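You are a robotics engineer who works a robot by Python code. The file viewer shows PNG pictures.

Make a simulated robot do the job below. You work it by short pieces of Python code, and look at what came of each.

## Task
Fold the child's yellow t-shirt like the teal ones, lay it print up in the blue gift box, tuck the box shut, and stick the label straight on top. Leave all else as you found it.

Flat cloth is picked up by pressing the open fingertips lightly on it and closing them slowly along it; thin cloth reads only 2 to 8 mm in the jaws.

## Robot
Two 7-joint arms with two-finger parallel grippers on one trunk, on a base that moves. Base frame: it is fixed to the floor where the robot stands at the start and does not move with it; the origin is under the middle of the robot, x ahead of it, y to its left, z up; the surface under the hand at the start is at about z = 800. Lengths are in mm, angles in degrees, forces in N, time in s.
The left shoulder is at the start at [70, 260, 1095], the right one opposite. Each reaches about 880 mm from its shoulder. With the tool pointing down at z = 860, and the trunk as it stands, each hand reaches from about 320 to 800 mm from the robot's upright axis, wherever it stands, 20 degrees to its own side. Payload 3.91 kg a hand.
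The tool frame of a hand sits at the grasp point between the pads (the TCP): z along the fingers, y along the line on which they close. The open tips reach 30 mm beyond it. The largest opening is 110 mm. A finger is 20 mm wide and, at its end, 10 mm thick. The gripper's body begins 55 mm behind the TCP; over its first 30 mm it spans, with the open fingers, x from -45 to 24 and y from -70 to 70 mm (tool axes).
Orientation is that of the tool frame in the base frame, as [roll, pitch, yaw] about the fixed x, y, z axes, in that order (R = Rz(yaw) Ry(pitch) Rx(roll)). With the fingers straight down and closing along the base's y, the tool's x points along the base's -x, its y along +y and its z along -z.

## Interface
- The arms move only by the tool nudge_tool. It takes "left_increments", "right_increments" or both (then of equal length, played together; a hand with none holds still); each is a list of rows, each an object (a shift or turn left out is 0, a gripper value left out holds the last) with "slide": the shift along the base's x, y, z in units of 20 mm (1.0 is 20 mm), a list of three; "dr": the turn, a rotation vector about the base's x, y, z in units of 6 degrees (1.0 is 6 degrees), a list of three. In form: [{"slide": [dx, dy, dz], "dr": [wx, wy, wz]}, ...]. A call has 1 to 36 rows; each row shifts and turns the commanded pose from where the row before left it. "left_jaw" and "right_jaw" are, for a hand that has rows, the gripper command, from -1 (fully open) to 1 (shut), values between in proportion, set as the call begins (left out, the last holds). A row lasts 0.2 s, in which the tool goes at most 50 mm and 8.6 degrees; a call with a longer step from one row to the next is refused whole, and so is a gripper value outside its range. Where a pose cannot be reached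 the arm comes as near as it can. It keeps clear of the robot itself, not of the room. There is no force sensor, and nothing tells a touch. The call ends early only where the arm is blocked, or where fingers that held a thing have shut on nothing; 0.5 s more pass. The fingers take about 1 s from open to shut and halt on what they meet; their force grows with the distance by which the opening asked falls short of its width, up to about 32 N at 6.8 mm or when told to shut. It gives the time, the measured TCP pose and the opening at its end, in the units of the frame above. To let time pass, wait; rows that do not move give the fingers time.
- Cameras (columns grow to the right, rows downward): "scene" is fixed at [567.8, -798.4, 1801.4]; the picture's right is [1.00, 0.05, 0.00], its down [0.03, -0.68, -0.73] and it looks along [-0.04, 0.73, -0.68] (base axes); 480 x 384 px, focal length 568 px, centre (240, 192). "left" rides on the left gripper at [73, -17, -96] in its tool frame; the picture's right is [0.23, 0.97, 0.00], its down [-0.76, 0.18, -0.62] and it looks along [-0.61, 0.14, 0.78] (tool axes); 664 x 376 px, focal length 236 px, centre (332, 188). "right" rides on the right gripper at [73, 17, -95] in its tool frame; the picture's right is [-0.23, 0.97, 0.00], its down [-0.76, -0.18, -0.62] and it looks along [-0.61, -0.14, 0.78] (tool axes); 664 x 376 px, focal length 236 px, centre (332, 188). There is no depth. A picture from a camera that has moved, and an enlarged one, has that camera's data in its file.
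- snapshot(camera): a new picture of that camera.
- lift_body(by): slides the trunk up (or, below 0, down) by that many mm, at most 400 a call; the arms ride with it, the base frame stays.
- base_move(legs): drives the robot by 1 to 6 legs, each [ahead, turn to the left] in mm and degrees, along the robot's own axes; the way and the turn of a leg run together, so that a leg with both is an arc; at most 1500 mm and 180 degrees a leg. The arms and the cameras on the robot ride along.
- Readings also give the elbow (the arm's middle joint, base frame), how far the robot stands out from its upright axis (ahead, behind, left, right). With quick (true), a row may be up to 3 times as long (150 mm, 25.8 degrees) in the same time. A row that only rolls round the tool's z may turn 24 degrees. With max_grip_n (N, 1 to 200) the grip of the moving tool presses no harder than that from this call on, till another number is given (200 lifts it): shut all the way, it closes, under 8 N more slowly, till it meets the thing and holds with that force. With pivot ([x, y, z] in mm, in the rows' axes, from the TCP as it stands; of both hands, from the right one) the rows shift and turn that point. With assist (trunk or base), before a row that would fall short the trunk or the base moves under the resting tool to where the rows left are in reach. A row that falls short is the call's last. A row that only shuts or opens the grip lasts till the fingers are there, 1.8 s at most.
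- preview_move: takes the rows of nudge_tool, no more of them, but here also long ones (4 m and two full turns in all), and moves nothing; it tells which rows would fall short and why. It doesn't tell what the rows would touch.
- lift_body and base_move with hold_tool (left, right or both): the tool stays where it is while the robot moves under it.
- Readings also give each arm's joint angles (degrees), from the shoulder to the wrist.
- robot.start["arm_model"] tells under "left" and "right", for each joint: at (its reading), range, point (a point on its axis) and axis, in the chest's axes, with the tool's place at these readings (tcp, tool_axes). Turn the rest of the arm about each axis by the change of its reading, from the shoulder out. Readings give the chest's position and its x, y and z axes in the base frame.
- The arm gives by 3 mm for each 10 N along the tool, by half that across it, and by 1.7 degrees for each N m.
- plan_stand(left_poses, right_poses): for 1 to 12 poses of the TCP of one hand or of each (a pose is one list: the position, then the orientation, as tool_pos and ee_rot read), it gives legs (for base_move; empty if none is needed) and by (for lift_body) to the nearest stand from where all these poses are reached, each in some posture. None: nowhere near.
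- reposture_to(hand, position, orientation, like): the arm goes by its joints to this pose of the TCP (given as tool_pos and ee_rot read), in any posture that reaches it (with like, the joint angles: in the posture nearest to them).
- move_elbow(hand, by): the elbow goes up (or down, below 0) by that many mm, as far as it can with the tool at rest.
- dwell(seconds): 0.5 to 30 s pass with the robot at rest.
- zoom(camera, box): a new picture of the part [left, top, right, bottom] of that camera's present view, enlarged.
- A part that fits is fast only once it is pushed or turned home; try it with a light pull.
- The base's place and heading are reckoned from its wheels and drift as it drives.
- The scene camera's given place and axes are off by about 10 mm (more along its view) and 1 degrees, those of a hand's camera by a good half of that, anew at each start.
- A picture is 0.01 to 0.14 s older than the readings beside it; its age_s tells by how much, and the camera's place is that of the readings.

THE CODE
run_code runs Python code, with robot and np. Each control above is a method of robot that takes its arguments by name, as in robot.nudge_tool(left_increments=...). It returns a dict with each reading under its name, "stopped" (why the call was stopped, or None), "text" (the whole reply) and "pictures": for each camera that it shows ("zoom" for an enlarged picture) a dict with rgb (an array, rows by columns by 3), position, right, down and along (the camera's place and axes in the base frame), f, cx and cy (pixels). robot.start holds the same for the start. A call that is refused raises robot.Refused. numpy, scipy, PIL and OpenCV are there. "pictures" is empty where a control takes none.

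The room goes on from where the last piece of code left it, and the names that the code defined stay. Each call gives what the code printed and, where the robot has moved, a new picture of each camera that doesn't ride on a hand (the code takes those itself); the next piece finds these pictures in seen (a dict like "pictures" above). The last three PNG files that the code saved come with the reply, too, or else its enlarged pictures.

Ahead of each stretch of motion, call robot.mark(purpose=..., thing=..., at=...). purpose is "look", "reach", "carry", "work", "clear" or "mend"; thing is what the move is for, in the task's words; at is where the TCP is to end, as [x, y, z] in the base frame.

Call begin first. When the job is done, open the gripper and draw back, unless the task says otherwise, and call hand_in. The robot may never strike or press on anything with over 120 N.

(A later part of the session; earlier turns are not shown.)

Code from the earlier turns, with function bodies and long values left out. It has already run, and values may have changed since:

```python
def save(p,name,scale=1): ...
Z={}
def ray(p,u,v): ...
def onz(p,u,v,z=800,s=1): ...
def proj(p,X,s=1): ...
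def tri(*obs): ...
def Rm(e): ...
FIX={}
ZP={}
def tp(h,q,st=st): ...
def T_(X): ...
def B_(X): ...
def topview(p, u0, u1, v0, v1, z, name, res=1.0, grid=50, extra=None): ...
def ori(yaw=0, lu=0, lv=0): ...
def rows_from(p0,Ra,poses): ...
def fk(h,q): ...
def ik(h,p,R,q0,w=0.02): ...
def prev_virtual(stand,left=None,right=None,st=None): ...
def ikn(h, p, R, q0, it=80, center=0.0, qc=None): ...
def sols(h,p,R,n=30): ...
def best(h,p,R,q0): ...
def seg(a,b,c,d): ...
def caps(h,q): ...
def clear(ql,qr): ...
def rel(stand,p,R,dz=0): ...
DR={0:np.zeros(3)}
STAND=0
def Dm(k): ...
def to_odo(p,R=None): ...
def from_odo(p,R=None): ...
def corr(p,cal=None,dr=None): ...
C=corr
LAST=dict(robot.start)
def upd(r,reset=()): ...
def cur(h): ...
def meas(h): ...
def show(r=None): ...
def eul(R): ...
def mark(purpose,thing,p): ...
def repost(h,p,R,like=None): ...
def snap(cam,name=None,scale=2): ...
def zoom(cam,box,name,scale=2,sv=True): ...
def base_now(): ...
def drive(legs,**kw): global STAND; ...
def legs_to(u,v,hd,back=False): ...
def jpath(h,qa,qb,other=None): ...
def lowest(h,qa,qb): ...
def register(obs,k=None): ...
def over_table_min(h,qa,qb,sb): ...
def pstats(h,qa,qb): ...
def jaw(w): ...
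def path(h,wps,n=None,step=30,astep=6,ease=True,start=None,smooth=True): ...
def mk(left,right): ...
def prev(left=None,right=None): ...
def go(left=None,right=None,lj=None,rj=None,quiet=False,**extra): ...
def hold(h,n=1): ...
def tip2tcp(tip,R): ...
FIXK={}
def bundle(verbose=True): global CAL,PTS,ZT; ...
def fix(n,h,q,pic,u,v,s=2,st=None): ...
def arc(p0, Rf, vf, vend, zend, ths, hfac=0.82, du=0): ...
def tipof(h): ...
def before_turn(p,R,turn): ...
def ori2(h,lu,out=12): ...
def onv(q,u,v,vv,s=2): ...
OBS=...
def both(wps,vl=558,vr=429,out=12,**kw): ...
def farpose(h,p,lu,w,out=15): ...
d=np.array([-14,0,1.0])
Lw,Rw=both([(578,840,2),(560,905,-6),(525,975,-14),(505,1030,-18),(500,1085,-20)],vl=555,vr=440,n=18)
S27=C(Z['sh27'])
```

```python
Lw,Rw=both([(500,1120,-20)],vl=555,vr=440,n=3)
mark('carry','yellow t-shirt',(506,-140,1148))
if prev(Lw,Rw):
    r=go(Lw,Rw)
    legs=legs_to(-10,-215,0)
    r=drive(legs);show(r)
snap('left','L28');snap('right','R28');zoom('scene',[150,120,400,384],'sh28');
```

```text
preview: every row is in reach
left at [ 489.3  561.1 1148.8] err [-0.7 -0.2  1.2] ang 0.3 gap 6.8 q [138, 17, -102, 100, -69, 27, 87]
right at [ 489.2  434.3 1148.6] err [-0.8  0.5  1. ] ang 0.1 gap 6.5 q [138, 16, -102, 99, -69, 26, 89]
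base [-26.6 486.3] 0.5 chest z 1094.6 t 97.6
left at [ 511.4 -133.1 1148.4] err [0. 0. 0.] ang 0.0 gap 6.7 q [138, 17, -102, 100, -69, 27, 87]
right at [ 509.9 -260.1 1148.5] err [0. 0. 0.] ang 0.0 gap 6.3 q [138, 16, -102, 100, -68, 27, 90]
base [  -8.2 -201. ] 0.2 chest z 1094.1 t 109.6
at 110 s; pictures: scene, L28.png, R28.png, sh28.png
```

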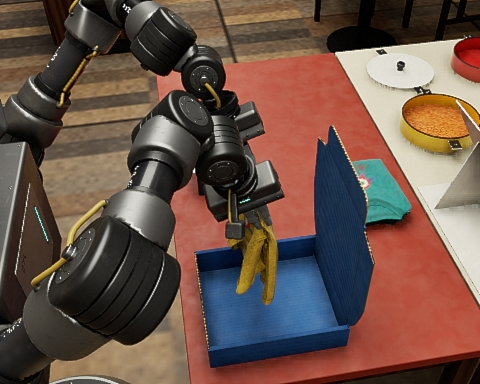

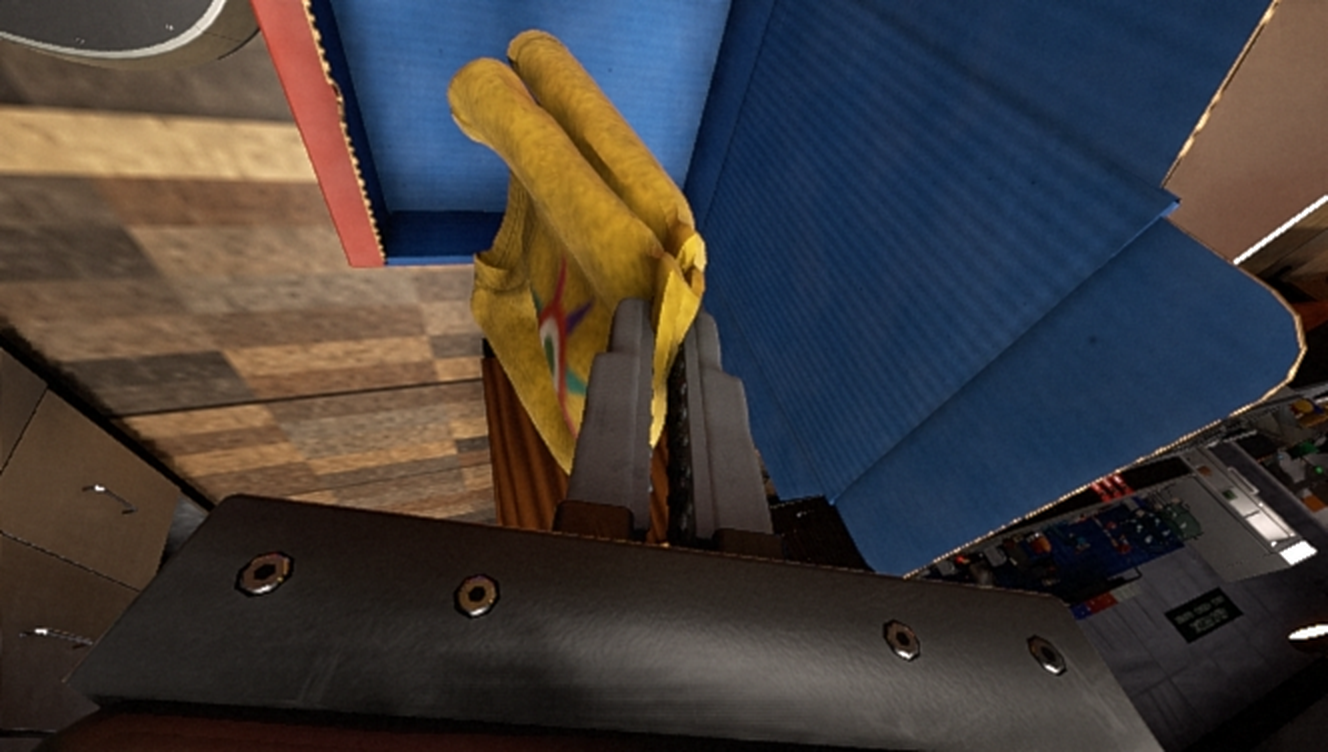

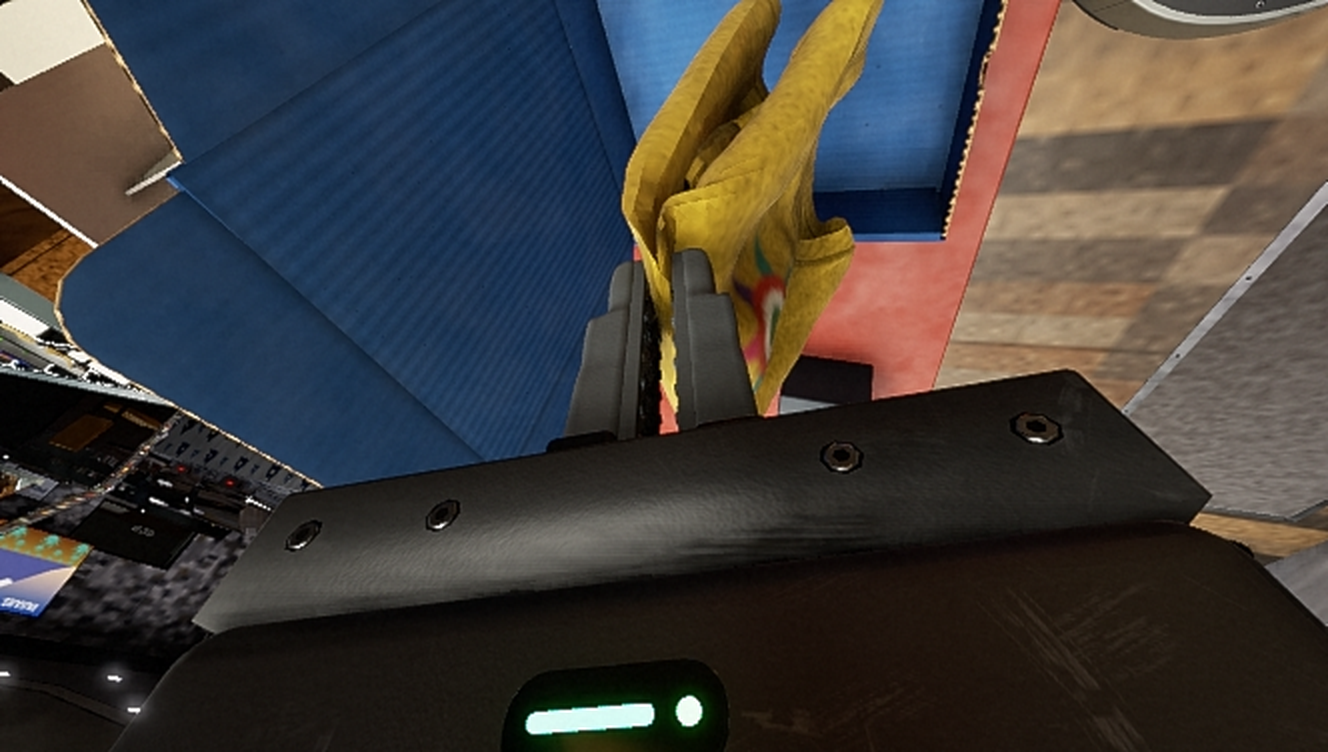

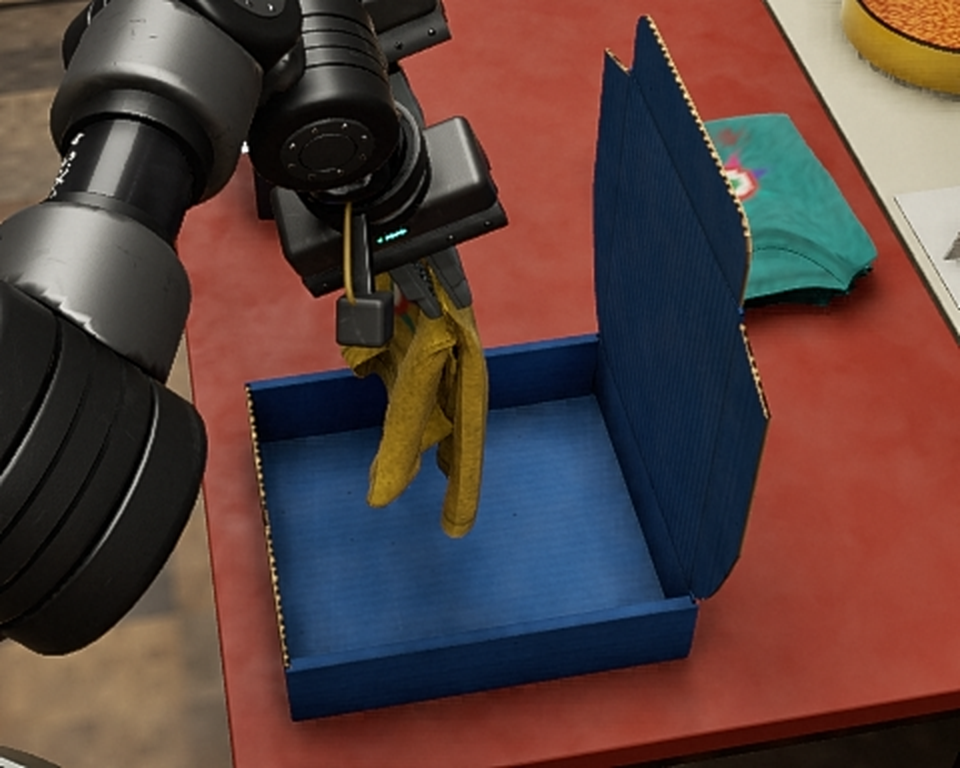

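```python
L28,R28,S28=Z['L28'],Z['R28'],Z['sh28']
for k in ('lidtop','lidbot'): Z[k]['cam']='scene'
OBS+=[('bnf',L28,385,265,2),('bff',R28,944,239,2),('tcr',L28,352,266,2),('tcr',Z['Rbox'],74,492,2),
 ('lidL',L28,1177,203,2),('lidL',Z['lidtop'],342,194,2),('lidR',R28,169,178,2),('lidR',L28,832,500,2),('lidR',Z['lidtop'],329,668,2),
 ('wLt',Z['lidtop'],275,149,2),]
OBS.pop()
ZP['tcr']=-1
fix('r28a','right',(10,3.2+5,30),S28,434,318)
OBS.pop();FIX.pop('r28a');FIXK.pop('r28a')
bundle(False);show();print({n:T_(PTS[n]) for n in ['bnf','bff','tcr','lidL','lidR']})
l,rr,s=C(L28),C(R28),C(S28)
def onu(q,u,v,uu,s=2):
    o,d=ray(q,u/s,v/s);o=T_(o);d=T_(d);return o+d*(uu-o[0])/d[0]
for n,o in dict(wRtip=((l,777,498,2),(s,769,417,2)),tuckL=((l,1303,345,2),(C(Z['lidtop']),383,56,2)),tuckR=((rr,58,310,2),(C(Z['lidtop']),650,636,2)),wLroot=((l,1165,186,2),(C(Z['lidtop']),335,210,2)),wRroot=((rr,181,160,2),(C(Z['lidtop']),328,706,2))).items():
    X,res=tri(*o);print(n,T_(X),res)
zoom('scene',[300,118,390,218],'lidtop2',sv=False)
print('tuck L',[onu(l,*uv,660) for uv in [(1168,220),(1270,287),(1303,345),(1290,385),(905,577),(838,507)]])
```

```text
cost 138.88312071860085 zt 798.7863920509957 +- 1.1508564626142834 {1: [-5.68, 4.23, 0.34], 2: [-13.41, 10.85, -0.45], 3: [-2.46, 2.42, 0.55], 5: [-65.53, -108.04, 12.88]}
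scene [4.16, -18.08, -11.07, -0.69, -1.37, 0.61]
left [1.37, -9.21, 4.39, -0.61, -0.08, 0.13]
right [-0.92, 7.2, -0.17, -0.26, 0.06, -0.16]
left at [ 442.5 -116.3 1148.4] err [0. 0. 0.] ang 0.0 gap 6.7 q [138, 17, -102, 100, -69, 27, 87]
right at [ 467.8 -240.8 1148.5] err [0. 0. 0.] ang 0.0 gap 6.3 q [138, 16, -102, 100, -68, 27, 90]
base [ -51.1 -292.1] 12.4 chest z 1094.1 t 109.6
{'bnf': array([ 391.5, -326.4,  864.6]), 'bff': array([391.7, -78. , 866.8]), 'tcr': array([ 349.8, -382.8,  797.5]), 'lidL': array([ 685.5,  -37.3, 1097.9]), 'lidR': array([ 630. , -256. , 1140.4])}
wRtip [ 681.5 -346.8 1089.8] [4.4 4.4]
tuckL [ 685.4  -56.1 1163.8] [9. 9.]
tuckR [ 681.1 -243.6 1161.9] [25.1 25.1]
wLroot [ 685.2  -35.3 1088.4] [1.7 1.7]
wRroot [ 614.1 -265.4 1141.2] [0.3 0.3]
tuck L [array([ 660. ,  -42.5, 1111.8]), array([ 660. ,  -41.8, 1153. ]), array([ 660. ,  -49.4, 1174.3]), array([ 660. ,  -60.2, 1183.6]), array([ 660. , -246.3, 1189.3]), array([ 660. , -267.3, 1133.9])]
at 110 s; pictures: 210_zoom.png
```

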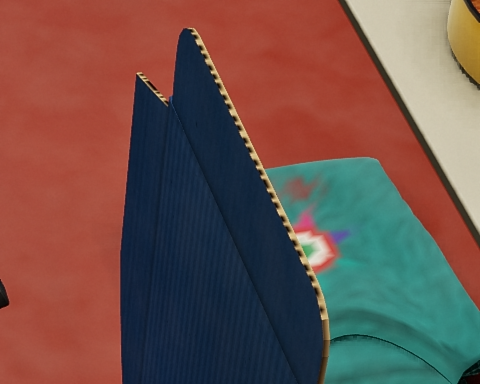

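```python
CAL={'scene':np.array([0.43,-10.3,-1.39,-0.34,-1.27,0.4]),'left':np.array([0.89,-8.72,3.36,-0.48,0.08,0.14]),'right':np.array([-2.53,6.73,-0.78,-0.43,0.58,0.19])}
DR.update({1:np.array([-4.95,5.25,0.52]),2:np.array([-11.18,7.94,0.04]),3:np.array([-2.57,3.15,0.74])});DR[4]=DR[3].copy();DR[5]=DR[3].copy();print(STAND)
l,rr,s=C(L28),C(R28),C(S28)
print('bnf',T_(onz(l,385,265,865,2)),'front wall',T_(onz(l,310,1,865,2)),'notch',T_(onz(l,337,95,865,2)),'bff',T_(onz(rr,944,239,865,2)),T_(onz(rr,1003,1,865,2)),'notch',T_(onz(rr,985,72,865,2)),'tcr',T_(onz(l,352,266,800,2)))
print('lidR hands',T_(tri((rr,169,178,2),(l,832,500,2))[0]),'lidL',onu(l,1177,203,663),'lidR',onu(rr,169,178,663),onu(l,832,500,663))
print('hinge',T_(onz(l,775,1,865,2)),T_(onz(l,715,190,865,2)),T_(onz(rr,553,1,865,2)),T_(onz(rr,625,210,865,2)))
R=meas('right')[1];p=meas('right')[0]
print([proj(s,B_(p+R@np.array(q)),2) for q in [(10,8,30),(10,-8,30),(73,17,-95)]])
```

```text
5
bnf [ 404.  -323.6  865. ] front wall [ 405.7 -148.9  865. ] notch [ 405.4 -195.1  865. ] bff [401.5 -74.5 865. ] [ 403.5 -232.9  865. ] notch [ 403.2 -197.2  865. ] tcr [ 363.9 -377.3  800. ]
lidR hands [ 677.1 -307.7 1133.6] lidL [ 663.   -82.8 1138.2] lidR [ 663.  -310.4 1139.6] [ 663.  -289.4 1138.8]
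hinge [ 674.7 -111.2  865. ] [ 675.7 -248.1  865. ] [ 674.9 -276.2  865. ] [ 673.3 -112.8  865. ]
[array([456.4, 311.3]), array([482.4, 301.6]), array([400. , 312.7])]
at 110 s; pictures: none, as the robot has not moved
```

```python
OBS=[o for o in OBS if not(o[0]=='lidR' and o[1] is Z['lidtop'])]+[('lidR',Z['teal'],329,668,2)]
bundle(False);show();print({n:T_(PTS[n]) for n in ['bnf','bff','tcr','lidL','lidR']})
l,rr,s=C(L28),C(R28),C(S28)
lt=C(Z['lidtop']);te=C(Z['teal']);lb=C(Z['lidbot'])
for n,o in dict(wRtip=((l,777,498,2),(lb,668,165,2)),tuckL=((l,1303,345,2),(lt,383,56,2)),tuckR=((rr,58,310,2),(lt,655,680,2)),wLroot=((l,1165,186,2),(lt,335,210,2)),wRroot=((rr,181,160,2),(te,328,706,2))).items():
    X,res=tri(*o);print(n,T_(X),res)
print('tuck L',[onu(l,*uv,664) for uv in [(1168,220),(1270,287),(1303,345),(1290,385),(905,577),(838,507)]])
print('wing L top edge',[onu(l,*uv,664) for uv in [(1165,186),(1278,1)]],'wing R top edge',[onu(rr,*uv,664) for uv in [(181,160),(85,1)]])
print('wing R outline',[onu(lb,*uv,660) for uv in [(668,165),(598,497),(550,575),(522,598),(495,601)]])
print('hinge',T_(onz(l,775,1,865,2)),T_(onz(rr,553,1,865,2)),'floor back',T_(onz(l,732,1,803,2)),T_(onz(rr,597,1,803,2)))
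print('inner walls',T_(onz(l,378,211,803,2)),T_(onz(l,500,212,803,2)),T_(onz(rr,936,189,803,2)),T_(onz(rr,820,192,803,2)))
print('hang',[onv(s,*uv,v) for uv,v in [((457,537),-280),((375,506),-275)]],tipof('left'),tipof('right'))
```

```text
cost 43.33652541944269 zt 799.9026948145694 +- 1.0576873894974224 {1: [-4.91, 5.44, 0.53], 2: [-11.36, 8.02, 0.04], 3: [-3.15, 3.85, 0.7], 5: [-13.21, 2.1, 0.5]}
scene [0.13, -9.35, -0.76, -0.31, -1.26, 0.39]
left [0.9, -8.65, 3.31, -0.46, 0.08, 0.14]
right [-2.1, 6.96, -0.92, -0.36, 0.48, 0.04]
left at [ 500.2 -133.8 1148.4] err [0. 0. 0.] ang 0.0 gap 6.7 q [138, 17, -102, 100, -69, 27, 87]
right at [ 498.2 -260.8 1148.5] err [0. 0. 0.] ang 0.0 gap 6.3 q [138, 16, -102, 100, -68, 27, 90]
base [ -19.6 -199.6] 0.0 chest z 1094.1 t 109.6
{'bnf': array([ 392. , -324.5,  864.4]), 'bff': array([391.7, -77.7, 866.7]), 'tcr': array([ 351.1, -377.3,  798.8]), 'lidL': array([ 664.6,  -87. , 1133.5]), 'lidR': array([ 665.7, -309.1, 1133.9])}
wRtip [ 663.8 -365.6 1107. ] [2.1 2.1]
tuckL [ 667.3  -97.7 1183. ] [0.1 0.1]
tuckR [ 664.8 -302.2 1180.5] [4.7 4.7]
wLroot [ 663.9  -85.2 1127.3] [0.2 0.2]
wRroot [ 665.8 -311.7 1126.1] [0.8 0.8]
tuck L [array([ 664. ,  -91.4, 1135.9]), array([ 664. ,  -90.9, 1167.3]), array([ 664. ,  -96.9, 1183.3]), array([ 664. , -105.5, 1190.2]), array([ 664. , -281.7, 1191.6]), array([ 664. , -305.3, 1140. ])]
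wing L top edge [array([ 664. ,  -85. , 1127.5]), array([ 664. ,  -42.2, 1111.4])] wing R top edge [array([ 664. , -311.5, 1127.5]), array([ 664. , -350.3, 1113.2])]
wing R outline [array([ 660. , -375.1, 1121.5]), array([ 660. , -376.9,  998. ]), array([ 660. , -361.4,  942. ]), array([ 660. , -349.1,  913.3]), array([ 660. , -334.4,  889.9])]
hinge [ 663.7 -112.5  865. ] [ 664.  -278.1  865. ] floor back [ 664.  -130.2  803. ] [ 662.2 -259.8  803. ]
inner walls [ 386.6 -316.1  803. ] [ 486.4 -315.8  803. ] [396.1 -81.3 803. ] [492.5 -84.1 803. ]
hang [array([ 512.5, -280. ,  919.7]), array([ 460.3, -275. ,  958.8])] [ 510.2 -140.1 1120.8] [ 508.4 -254.8 1120.9]
at 110 s; pictures: none, as the robot has not moved
```

```python
VL,VR=-143.5,-258.5
Lw,Rw=both([(465,1070,-18),(438,1015,-16),(455,988,-15),(500,948,-15),(555,897,-15)],vl=VL,vr=VR,n=18)
if prev(Lw,Rw):
    mark('carry','yellow t-shirt',tip2tcp((628,VL,822),ori2('left',-15)))
    r=go(Lw,Rw)
snap('left','L29',1.5);snap('right','R29',1.5);zoom('scene',[180,200,380,384],'sh29');
```

```text
preview: every row is in reach
left at [ 547.2 -138.3  925.2] err [-0.2 -1.  -0.1] ang 0.2 gap 6.5 q [113, 16, -110, 101, -59, 5, 86]
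right at [ 547.3 -265.5  925.3] err [-0.1 -0.7 -0. ] ang 0.2 gap 6.1 q [114, 15, -111, 101, -58, 6, 86]
base [ -19.6 -199.6] -0.1 chest z 1093.9 t 114.2
at 114 s; pictures: scene, L29.png, R29.png, sh29.png
```

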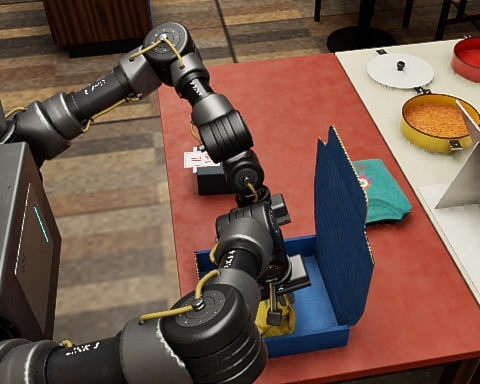

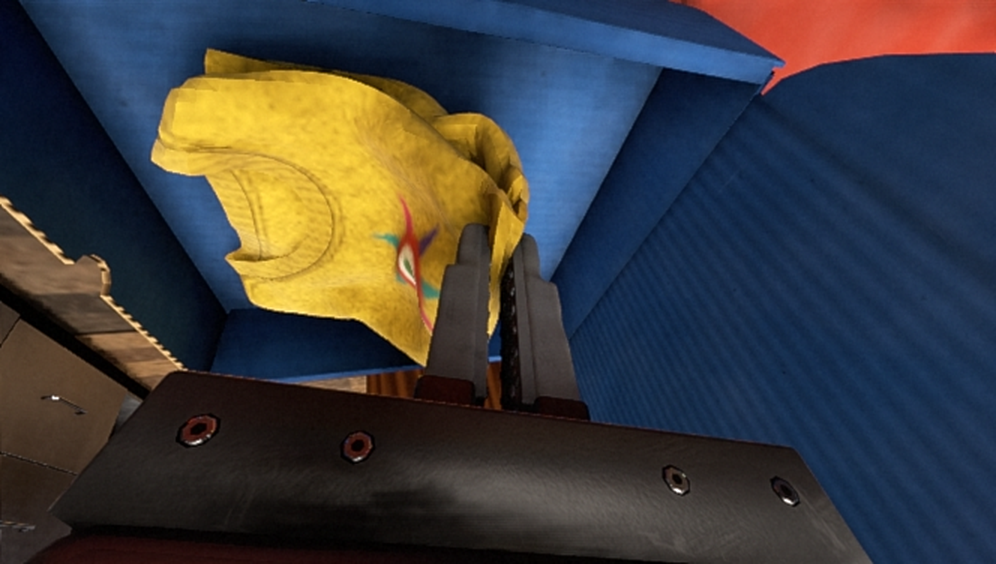

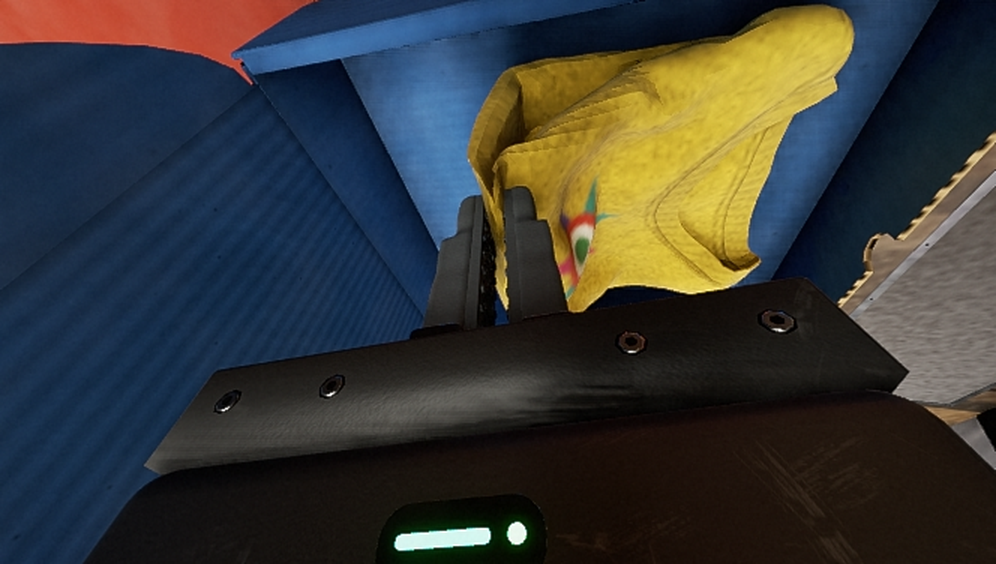

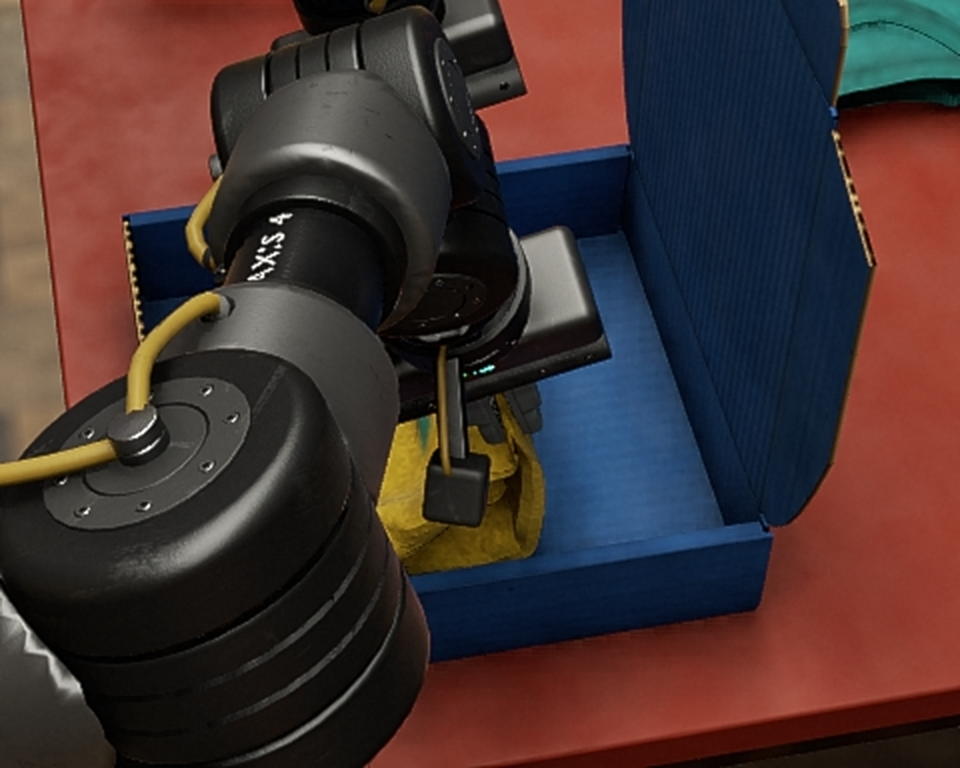

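```python
l,rr=C(Z['L29']),C(Z['R29'])
print('hemL',T_(onz(l,208,49,808,1.5)))
for n,o in dict(nL=((l,151,158,1.5),(rr,760,262,1.5)),nR=((l,224,256,1.5),(rr,837,88,1.5)),notch=((l,103,265,1.5),(rr,872,243,1.5))).items():
    X,res=tri(*o);print(n,T_(X),res)
Lw,Rw=both([(598,855,-15),(620,832,-14),(626,822,-13)],vl=VL,vr=VR,n=8)
if prev(Lw,Rw): r=go(Lw,Rw)
snap('left','L30',1.5);snap('right','R30',1.5);zoom('scene',[180,200,380,384],'sh30');
```

```text
hemL [ 448.2 -122.8  808. ]
nL [ 422.8 -157.3  834.1] [0.1 0.1]
nR [ 414.3 -248.7  806.7] [0.1 0.1]
notch [ 394.4 -198.2  856.6] [0.3 0.3]
preview: every row is in reach
left at [ 618.7 -138.4  850.8] err [-0.7 -1.2  0.2] ang 0.3 gap 6.5 q [104, 10, -116, 80, -53, 9, 72]
right at [ 619.6 -265.1  851. ] err [ 0.2 -0.4  0.4] ang 0.2 gap 6.1 q [105, 10, -118, 79, -52, 10, 73]
base [ -19.6 -199.6] -0.1 chest z 1093.5 t 116.3
at 116 s; pictures: scene, L30.png, R30.png, sh30.png
```

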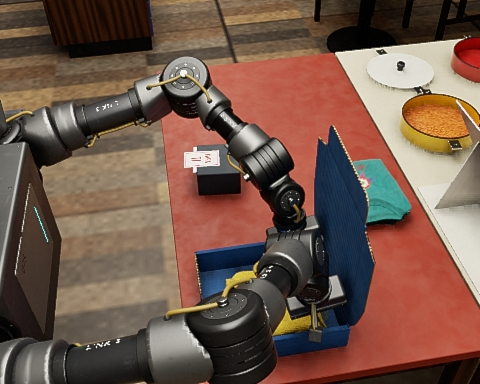

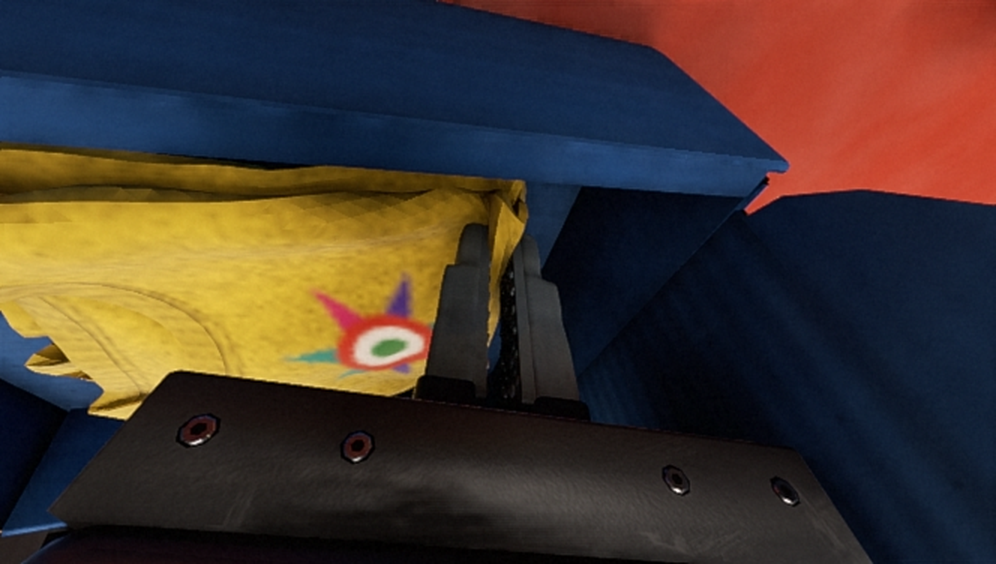

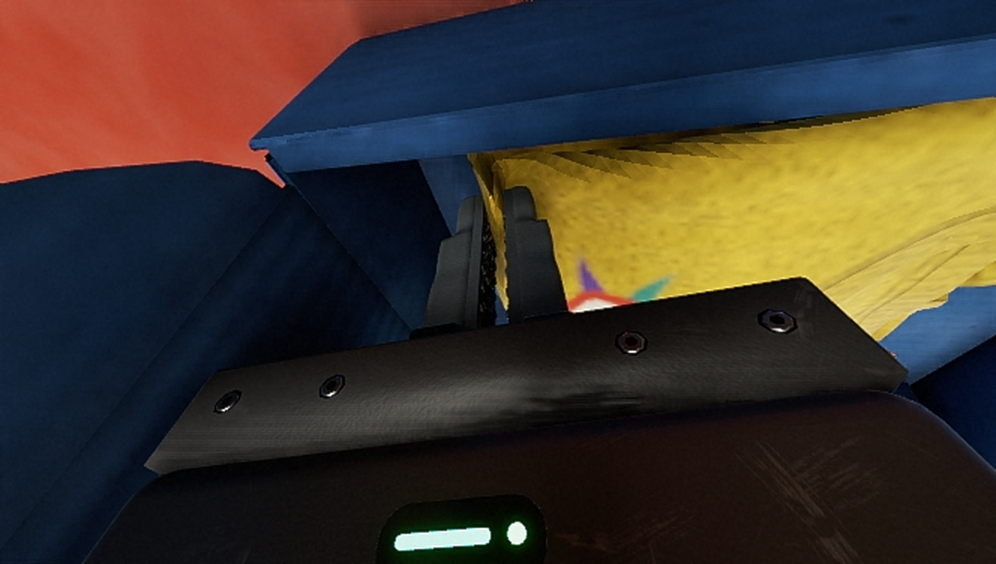

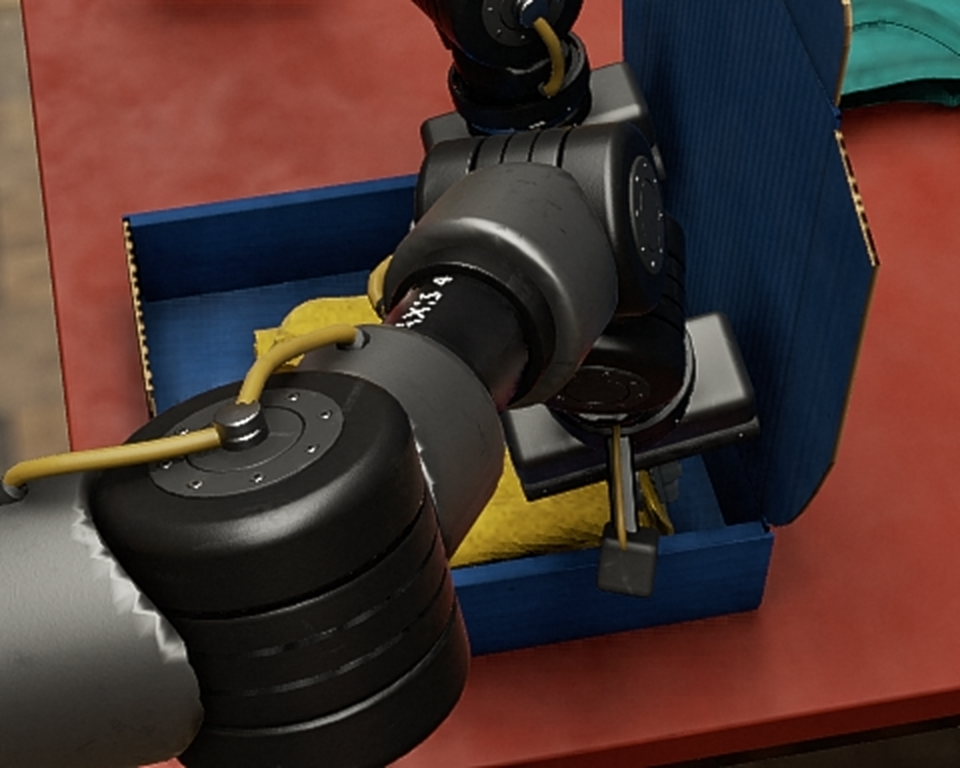

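```python
mark('clear','yellow t-shirt',(585,VL,950))
Lw,Rw=both([(624,826,-15)],vl=VL,vr=VR,n=2)
r=go(Lw,Rw,34,34,max_grip_n=200)
Lw,Rw=both([(624,858,-20),(595,920,-22)],vl=VL,vr=VR,n=6)
if prev(Lw,Rw): r=go(Lw,Rw)
snap('left','L31');snap('right','R31');
```

```text
left at [ 616.3 -137.7  854.8] err [-0.1 -0.4  0.5] ang 0.1 gap 33.4 q [105, 11, -116, 83, -53, 6, 73]
right at [ 616.9 -266.   854.2] err [ 0.5 -1.3 -0.1] ang 0.4 gap 34.0 q [105, 11, -117, 82, -52, 8, 74]
base [ -19.6 -199.6] -0.1 chest z 1093.5 t 117.4
preview: every row is in reach
left at [ 583.7 -137.4  947.9] err [-0.3 -0.1  0.7] ang 0.1 gap 33.4 q [115, 15, -111, 97, -58, 2, 82]
right at [ 584.1 -265.1  947.6] err [ 0.1 -0.3  0.4] ang 0.2 gap 34.0 q [116, 14, -112, 97, -56, 3, 82]
base [ -19.6 -199.6] -0.1 chest z 1094.5 t 119.3
at 119 s; pictures: scene, L31.png, R31.png
```

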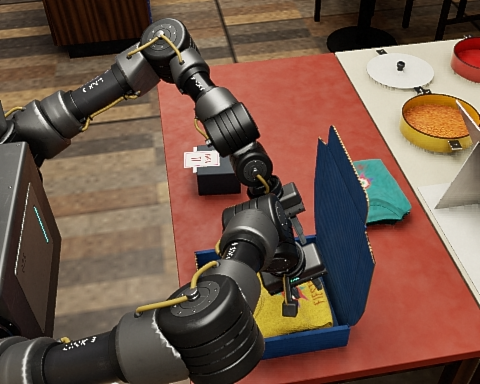

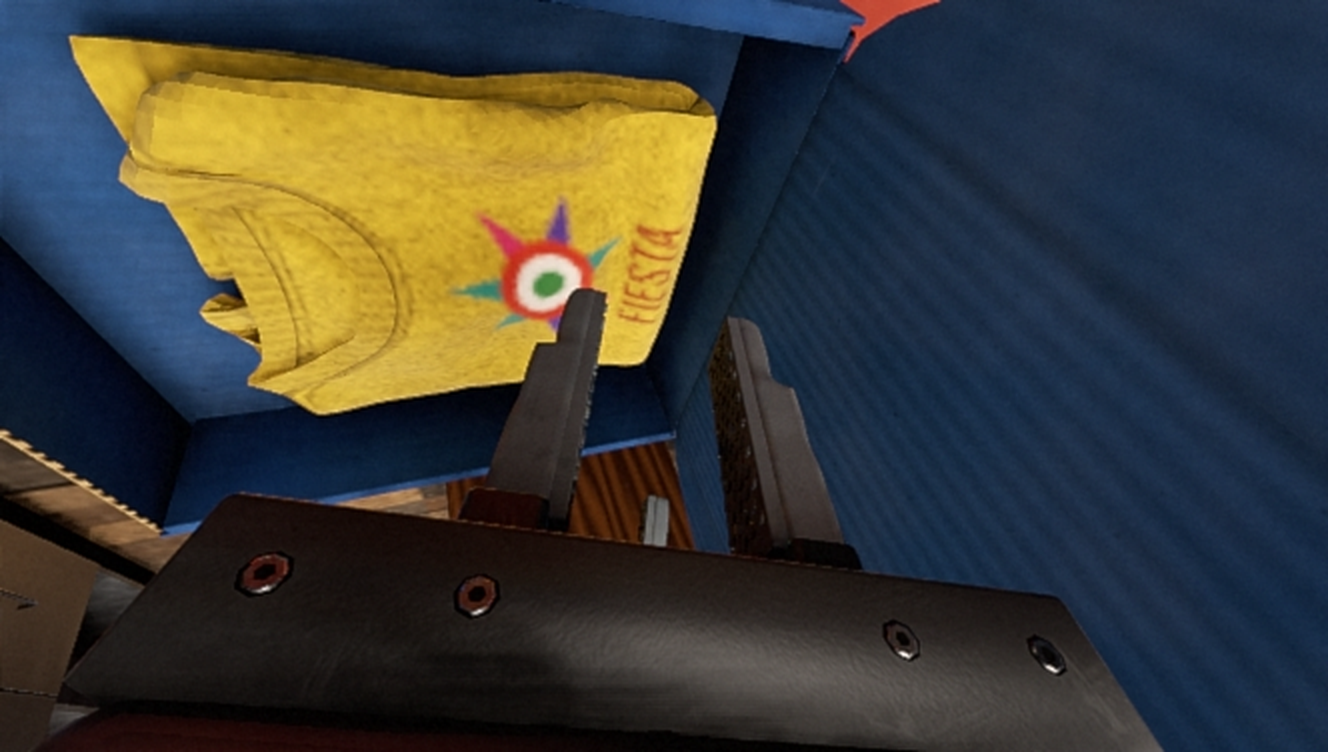

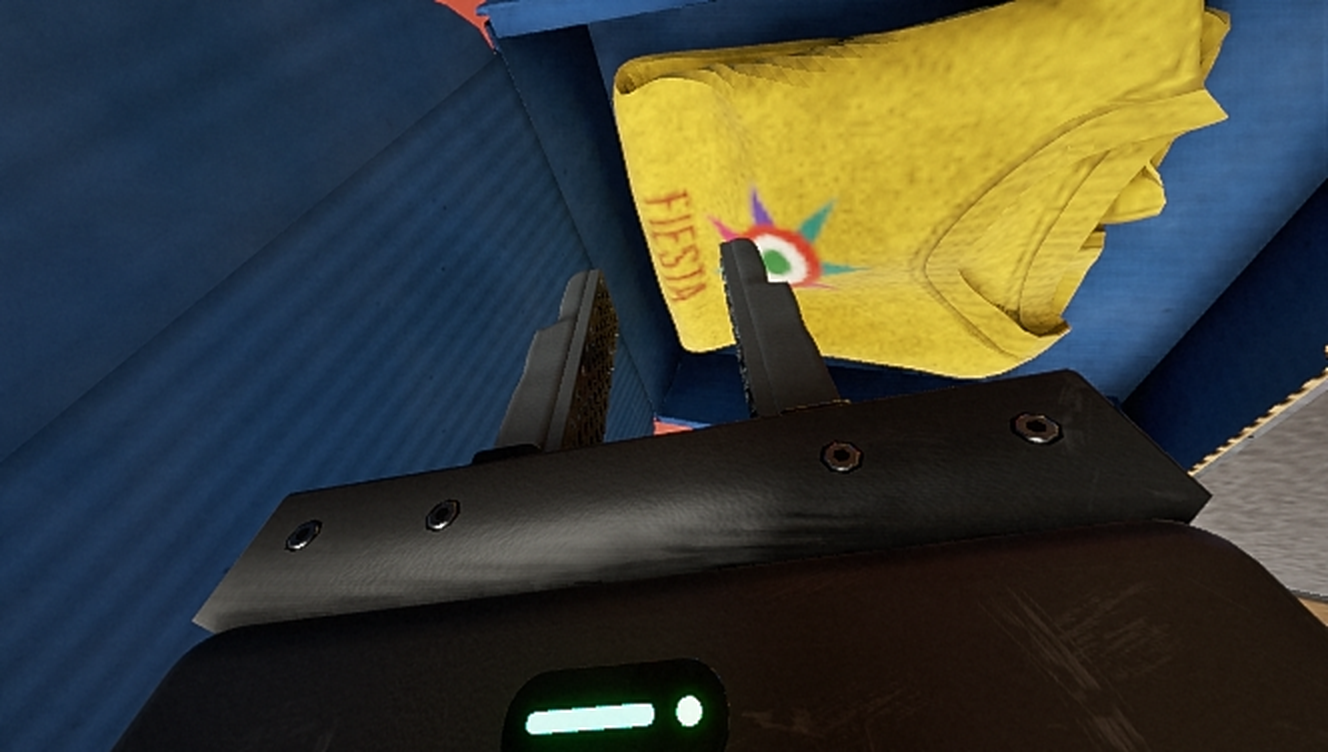

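```python
l,rr=C(Z['L31']),C(Z['R31'])
print('shirt',[T_(onz(l,*uv,z,2))[:2] for uv,z in [((70,37),810),((716,116),818),((645,363),818),((320,414),825)]],[T_(onz(rr,*uv,z,2))[:2] for uv,z in [((1229,14),810),((614,72),818),((682,350),818)]])
l,rr=C(Z['L30']),C(Z['R30'])
print('wing L',[onu(l,*uv,665,1.5) for uv in [(748,213),(780,197),(860,190),(995,204)]]);print('wing R',[onu(rr,*uv,665,1.5) for uv in [(284,187),(257,169),(200,160),(1,183)]])
print('wall top inner',T_(onz(C(Z['L29']),765,83,866,1.5)),T_(onz(C(Z['L29']),330,3,866,1.5)),T_(onz(C(Z['R29']),253,74,866,1.5)),T_(onz(C(Z['R29']),630,4,866,1.5)))
print('wall top outer',T_(onz(C(Z['L29']),785,63,866,1.5)),T_(onz(C(Z['R29']),232,53,866,1.5)))
zoom('scene',[300,118,390,218],'lidtop3',sv=False);zoom('scene',[335,140,435,240],'teal3')
HU,HZ=665.5,865.5;VWL,VWR=-86.5,-310.5;LS=268.5
EV=np.array([0,1.,0])
def lidax(phi):
    a=np.radians(phi);return np.array([-np.sin(a),0,np.cos(a)]),np.array([-np.cos(a),0,-np.sin(a)])
def frame(z,x):
    z=z/np.linalg.norm(z);x=x-z*(x@z);x/=np.linalg.norm(x);return np.array([x,np.cross(z,x),z]).T
def wingpose(h,phi,al,beta=45,s=195,w=28,back=0):
    es,en=lidax(phi);sg=1 if h=='left' else -1;a=np.radians(al);b=np.radians(beta)
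    ew=np.cos(a)*sg*EV+np.sin(a)*en
    tip=np.array([HU,VWL if sg>0 else VWR,HZ])+s*es+w*ew
    z=-np.cos(b)*es-np.sin(b)*ew;x=np.sin(b)*es-np.cos(b)*ew
    R=frame(z,x);return tip-z*(30+back),R
def tuckpose(phi,de,w=28,vt=-283,back=0):
    es,en=lidax(phi);d=np.radians(de);ef=np.cos(d)*es+np.sin(d)*en
    tip=np.array([HU,vt,HZ])+LS*es+w*ef
    R=frame(EV,-ef);return tip-EV*(30+back),R
def scan(h,poses,stand,q,dz=0):
    out=[]
    for p,R in poses:
        q,m,e=best(h,*rel(stand,p,R,dz),q);out.append((q.round(0).astype(int).tolist(),round(m),round(e,1)))
    return out
for su in (-20,-70):
    print('stand',su)
    for o in scan('right',[tuckpose(0,d) for d in (0,50,100,150)],(su,-200,0),[115,20,-110,70,-30,70,80]): print('  tuck',o)
    for beta in (35,45):
        for o in scan('right',[wingpose('right',ph,al,beta) for ph,al in [(0,0),(0,50),(0,100),(20,100),(40,100),(60,100)]],(su,-200,0),[115,20,-110,70,-50,60,-90]): print('  wing',beta,o)
```

```text
shirt [array([ 450.9, -123.7]), array([ 652.2, -126. ]), array([ 654.3, -295. ]), array([ 462.4, -294.9])] [array([ 450.7, -275.5]), array([ 649.7, -283.1]), array([ 655.5, -100.8])]
wing L [array([665. , -85.9, 865.5]), array([665. , -79.1, 868.3]), array([665. , -69.6, 878. ]), array([665. , -61.4, 891.3])]
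wing R [array([ 665. , -310.9,  867.4]), array([ 665. , -318.2,  870.1]), array([ 665. , -326.7,  879.2]), array([ 665. , -339.4,  903.1])]
wall top inner [661.3 -81.8 866. ] [501.3 -82.1 866. ] [ 661.4 -313.8  866. ] [ 509.  -313.3  866. ]
wall top outer [663.5 -74.1 866. ] [ 664.5 -322.4  866. ]
stand -20
  tuck ([96, 32, -90, 63, 0, 59, 96], 55, np.float64(0.0))
  tuck ([95, 36, -88, 71, -2, 55, 44], 59, np.float64(0.0))
  tuck ([92, 37, -87, 73, -4, 54, -9], 60, np.float64(0.0))
  tuck ([91, 35, -89, 69, -1, 56, -59], 58, np.float64(0.0))
  wing 35 ([118, 11, -125, 41, -62, 69, -133], 22, np.float64(0.0))
  wing 35 ([127, 27, -113, 89, -50, 17, -58], 34, np.float64(0.0))
  wing 35 ([135, 4, -125, 88, -62, 11, 2], 22, np.float64(0.0))
  wing 35 ([141, 0, -127, 120, -64, -18, 35], 20, np.float64(0.0))
  wing 35 ([134, -30, -139, 139, -91, -36, 99], -7, np.float64(0.0))
  wing 35 ([97, -54, -174, 136, -115, -19, 146], -31, np.float64(0.0))
  wing 45 ([115, 20, -116, 49, -53, 65, -125], 31, np.float64(0.0))
  wing 45 ([123, 34, -108, 98, -45, 5, -57], 39, np.float64(0.0))
  wing 45 ([136, 4, -125, 97, -62, -2, 9], 22, np.float64(0.0))
  wing 45 ([141, -8, -132, 124, -69, -28, 49], 15, np.float64(0.0))
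  wing 45 ([126, -41, -150, 138, -102, -32, 118], -18, np.float64(0.0))
  wing 45 ([87, -53, -183, 128, -120, -12, 146], -36, np.float64(0.0))
stand -70
  tuck ([96, 21, -90, 39, 0, 72, 96], 37, np.float64(0.0))
  tuck ([95, 27, -90, 51, 0, 66, 45], 49, np.float64(0.0))
  tuck ([93, 28, -90, 55, 0, 64, -7], 51, np.float64(0.0))
  tuck ([91, 26, -90, 49, 0, 67, -59], 47, np.float64(0.0))
  wing 35 ([112, 5, -143, 24, -21, 87, -101], 4, np.float64(0.0))
  wing 35 ([123, 21, -114, 74, -51, 22, -65], 33, np.float64(0.0))
  wing 35 ([130, 1, -126, 74, -63, 13, -8], 21, np.float64(0.0))
  wing 35 ([135, 3, -126, 110, -63, -19, 24], 21, np.float64(0.0))
  wing 35 ([132, -22, -142, 128, -83, -41, 80], 1, np.float64(0.0))
  wing 35 ([101, -48, -175, 126, -112, -29, 136], -28, np.float64(0.0))
  wing 45 ([110, 10, -133, 26, -26, 84, -108], 14, np.float64(0.0))
  wing 45 ([119, 29, -108, 85, -45, 10, -64], 39, np.float64(0.0))
  wing 45 ([131, 3, -125, 84, -62, -1, 0], 22, np.float64(0.0))
  wing 45 ([135, -3, -131, 114, -68, -30, 36], 16, np.float64(0.0))
  wing 45 ([126, -34, -152, 127, -95, -40, 102], -11, np.float64(0.0))
  wing 45 ([91, -48, -182, 118, -119, -24, 138], -35, np.float64(0.0))
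at 119 s; pictures: teal3.png
```

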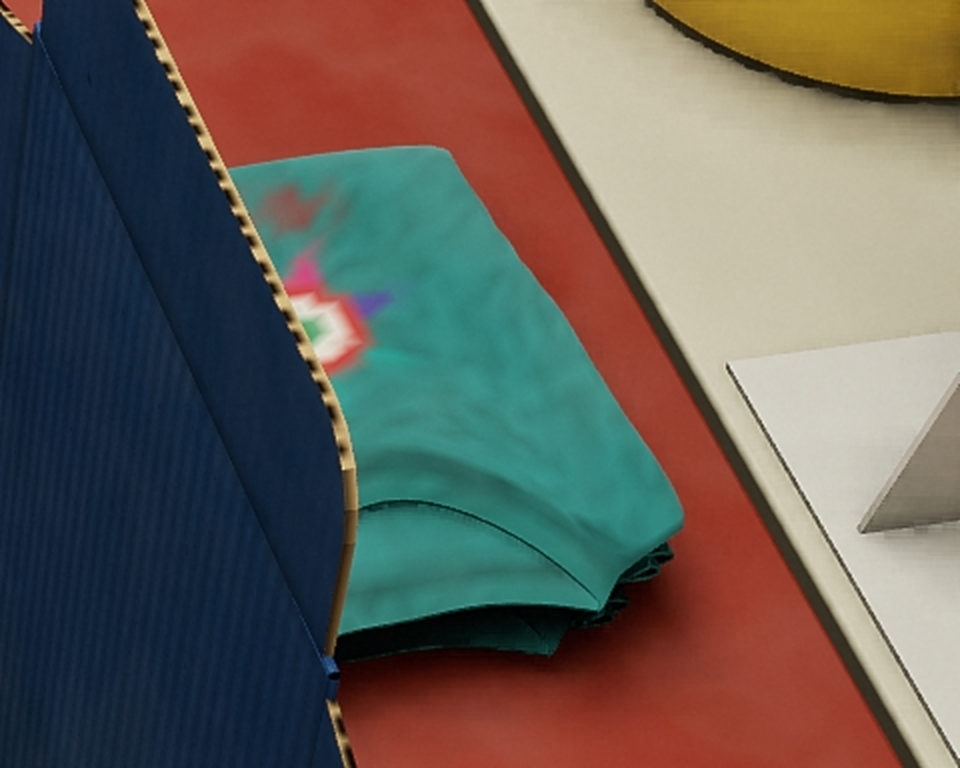

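```python
for su,dz,beta in [(-100,0,35),(-100,-100,35),(-100,100,35),(-170,0,35),(-170,-100,35),(-170,0,45),(-220,0,45),(-220,-80,45),(-220,0,35)]:
    print('stand',su,dz,beta)
    for k,o in zip([(0,0),(20,0),(20,100),(40,100),(50,100),(60,100)],scan('right',[wingpose('right',ph,al,beta) for ph,al in [(0,0),(20,0),(20,100),(40,100),(50,100),(60,100)]],(su,-200,0),[115,20,-110,70,-50,60,-90],dz)): print('   ',k,o)
```

```text
stand -100 0 35
    (0, 0) ([106, 4, -145, 10, 0, 92, -83], -27445460, np.float64(3.2))
    (20, 0) ([89, -13, -115, -43, 65, 122, -45], -51, np.float64(0.0))
    (20, 100) ([95, -39, -86, -57, 143, 173, 85], -59, np.float64(0.0))
    (40, 100) ([80, -47, -93, -85, 171, 148, 94], -87, np.float64(0.0))
    (50, 100) ([56, -44, -130, -89, 175, 147, 123], -91, np.float64(0.0))
    (60, 100) ([38, -32, -166, -84, 170, 161, 150], -86, np.float64(0.0))
stand -100 -100 35
    (0, 0) ([114, 3, -148, 10, 0, 100, -80], -10152805179002654, np.float64(6.1))
    (20, 0) ([127, 21, -115, 58, -52, 49, -126], 32, np.float64(0.0))
    (20, 100) ([142, 5, -124, 96, -61, -6, 9], 23, np.float64(0.0))
    (40, 100) ([144, -7, -133, 122, -70, -35, 50], 14, np.float64(0.0))
    (50, 100) ([139, -24, -144, 128, -85, -42, 85], -1, np.float64(0.0))
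    (60, 100) ([125, -41, -160, 129, -102, -38, 120], -18, np.float64(0.0))
stand -100 100 35
    (0, 0) ([97, 3, -145, 11, 0, 86, -88], -22111642786737284, np.float64(1.5))
    (20, 0) ([107, 30, -107, 76, -44, 25, -127], 40, np.float64(0.0))
    (20, 100) ([51, 9, -43, 107, 0, -102, -128], 13, np.float64(0.0))
    (40, 100) ([74, 25, -95, 119, -11, -100, -66], 15, np.float64(0.0))
    (50, 100) ([84, 17, -118, 118, -19, -109, -36], 6, np.float64(0.0))
    (60, 100) ([89, 2, -145, 112, 0, -118, -26], -3, np.float64(0.0))
stand -170 0 35
    (0, 0) ([110, 1, -156, 14, -4, 94, -87], -3180990019009510, np.float64(14.8))
    (20, 0) ([112, 11, -116, 35, -53, 52, -140], 31, np.float64(0.0))
    (20, 100) ([124, 5, -123, 85, -60, -18, 1], 24, np.float64(0.0))
    (40, 100) ([123, -4, -135, 107, -72, -48, 40], 12, np.float64(0.0))
    (50, 100) ([117, -21, -150, 108, -87, -53, 77], -3, np.float64(0.0))
    (60, 100) ([104, -33, -167, 104, -104, -49, 107], -20, np.float64(0.0))
stand -170 -100 35
    (0, 0) ([113, 3, -144, 10, 0, 97, -77], -226954766484837, np.float64(11.1))
    (20, 0) ([104, -2, -144, -13, 9, 97, -82], -30, np.float64(0.0))
    (20, 100) ([83, -9, -211, -62, -28, 94, 12], -64, np.float64(0.0))
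    (40, 100) ([74, 6, -238, -89, -24, 88, 41], -91, np.float64(0.0))
    (50, 100) ([88, 11, -251, -92, 62, 85, 141], -104, np.float64(0.0))
    (60, 100) ([58, -28, -165, -75, 161, 153, 149], -77, np.float64(0.0))
stand -170 0 45
    (0, 0) ([102, 6, -133, 11, -4, 80, -79], -71144667758090840, np.float64(17.0))
    (20, 0) ([109, 16, -113, 36, -45, 57, -137], 34, np.float64(0.0))
    (20, 100) ([63, 5, -34, 94, -32, -95, -107], 20, np.float64(0.0))
    (40, 100) ([83, 23, -89, 110, -22, -94, -61], 21, np.float64(0.0))
    (50, 100) ([95, 17, -118, 111, -19, -103, -37], 12, np.float64(0.0))
    (60, 100) ([100, 3, -143, 107, 0, -113, -29], 2, np.float64(0.0))
stand -220 0 45
    (0, 0) ([99, 3, -138, 10, 0, 78, -85], -74742578660411280, np.float64(15.6))
    (20, 0) ([101, 5, -133, 10, -1, 73, -101], -25997364346930256, np.float64(4.0))
    (20, 100) ([91, 11, -68, 73, -71, -63, -42], 13, np.float64(0.0))
    (40, 100) ([90, 17, -93, 97, -53, -84, -28], 31, np.float64(0.0))
    (50, 100) ([95, 14, -115, 99, -38, -94, -20], 21, np.float64(0.0))
    (60, 100) ([97, 6, -136, 97, -18, -104, -19], 11, np.float64(0.0))
stand -220 -80 45
    (0, 0) ([110, 6, -137, 10, -1, 90, -77], -51707952606374760, np.float64(15.8))
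    (20, 0) ([110, 6, -136, 15, -2, 75, -93], -25534103872249848, np.float64(5.8))
    (20, 100) ([125, 3, -121, 73, -58, -22, -9], 26, np.float64(0.0))
    (40, 100) ([124, -1, -131, 96, -68, -53, 26], 16, np.float64(0.0))
    (50, 100) ([120, -16, -147, 98, -84, -57, 63], 0, np.float64(0.0))
    (60, 100) ([109, -28, -164, 92, -101, -54, 95], -17, np.float64(0.0))
stand -220 0 35
    (0, 0) ([104, 2, -147, 11, -9, 87, -91], -45434831967767152, np.float64(13.6))
    (20, 0) ([103, 3, -146, 10, 3, 75, -92], -3356652245023771, np.float64(1.8))
    (20, 100) ([82, -31, -161, -45, -65, 43, -52], -47, np.float64(0.0))
    (40, 100) ([53, -15, -209, -75, -52, 52, -12], -77, np.float64(0.0))
    (50, 100) ([48, -5, -228, -79, -53, 46, 7], -81, np.float64(0.0))
    (60, 100) ([39, -5, -227, -78, -51, 26, 10], -80, np.float64(0.0))
at 119 s; pictures: none, as the robot has not moved
```

```python
def wingpose2(h,phi,al,s=175,w=28,back=0,cam=-1,beta=90):
    es,en=lidax(phi);sg=1 if h=='left' else -1;a=np.radians(al);b=np.radians(beta)
    ew=np.cos(a)*sg*EV+np.sin(a)*en
    tip=np.array([HU,VWL if sg>0 else VWR,HZ])+s*es+w*ew
    z=-np.cos(b)*es-np.sin(b)*ew;R=frame(z,cam*es);return tip-z*(30+back),R
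for o in scan('left',[wingpose2('left',0,a) for a in (0,35,70,103)],(-20,-200,0),[100,30,-90,60,0,60,90]): print('L',o)
for o in scan('right',[wingpose2('right',0,a,cam=1) for a in (0,35,70,103)],(-20,-200,0),[100,30,-90,60,0,60,-90]): print('R',o)
pl=wingpose2('left',0,0,back=45);pr=tuckpose(0,0,back=52)
Rw=path('right',[((565,-300,1030),ori2('right',-18,35)),((590,-365,1140),ori2('right',-6,72)),((635,-372,1166),ori2('right',0,87)),pr],step=34,astep=6.5)
Lw=path('left',[((570,-100,995),ori2('left',-18,35)),((590,-10,1040),ori2('left',-6,72)),((630,22,1042),ori2('left',0,87)),pl],n=len(Rw))
print(len(Rw),pl[0],pr[0])
if prev(Lw,Rw):
    mark('reach','blue gift box',tuckpose(0,0)[0])
    r=go(Lw,Rw,40,40)
    snap('left','L32');snap('right','R32');zoom('scene',[260,110,440,330],'sh32')
```

```text
L ([85, 36, -91, 61, 3, 66, 87], 49, np.float64(0.0))
L ([84, 52, -92, 103, 5, 4, 85], 41, np.float64(0.0))
L ([75, 42, -87, 122, 20, -57, 66], 22, np.float64(0.0))
L ([38, -18, -38, 110, 79, -37, -53], 5, np.float64(0.0))
R ([85, 36, -91, 61, 3, 65, -93], 50, np.float64(0.0))
R ([84, 51, -92, 103, 5, 4, -95], 41, np.float64(0.0))
R ([75, 42, -86, 122, 20, -58, -115], 22, np.float64(0.0))
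R ([113, 2, -147, 111, 72, -113, -104], 0, np.float64(0.0))
14 [ 665.5   16.5 1040.5] [ 665.5 -365.  1162. ]
preview: every row is in reach
left at [ 666.4   17.  1039.9] err [ 0.9  0.5 -0.6] ang 0.3 gap 39.5 q [84, 39, -84, 56, -16, 72, 73]
right at [ 666.3 -365.4 1161.3] err [ 0.8 -0.4 -0.7] ang 0.2 gap 40.1 q [94, 35, -79, 59, -22, 64, 81]
base [ -19.6 -199.6] -0.1 chest z 1093.2 t 123.4
at 123 s; pictures: scene, L32.png, R32.png, sh32.png
```

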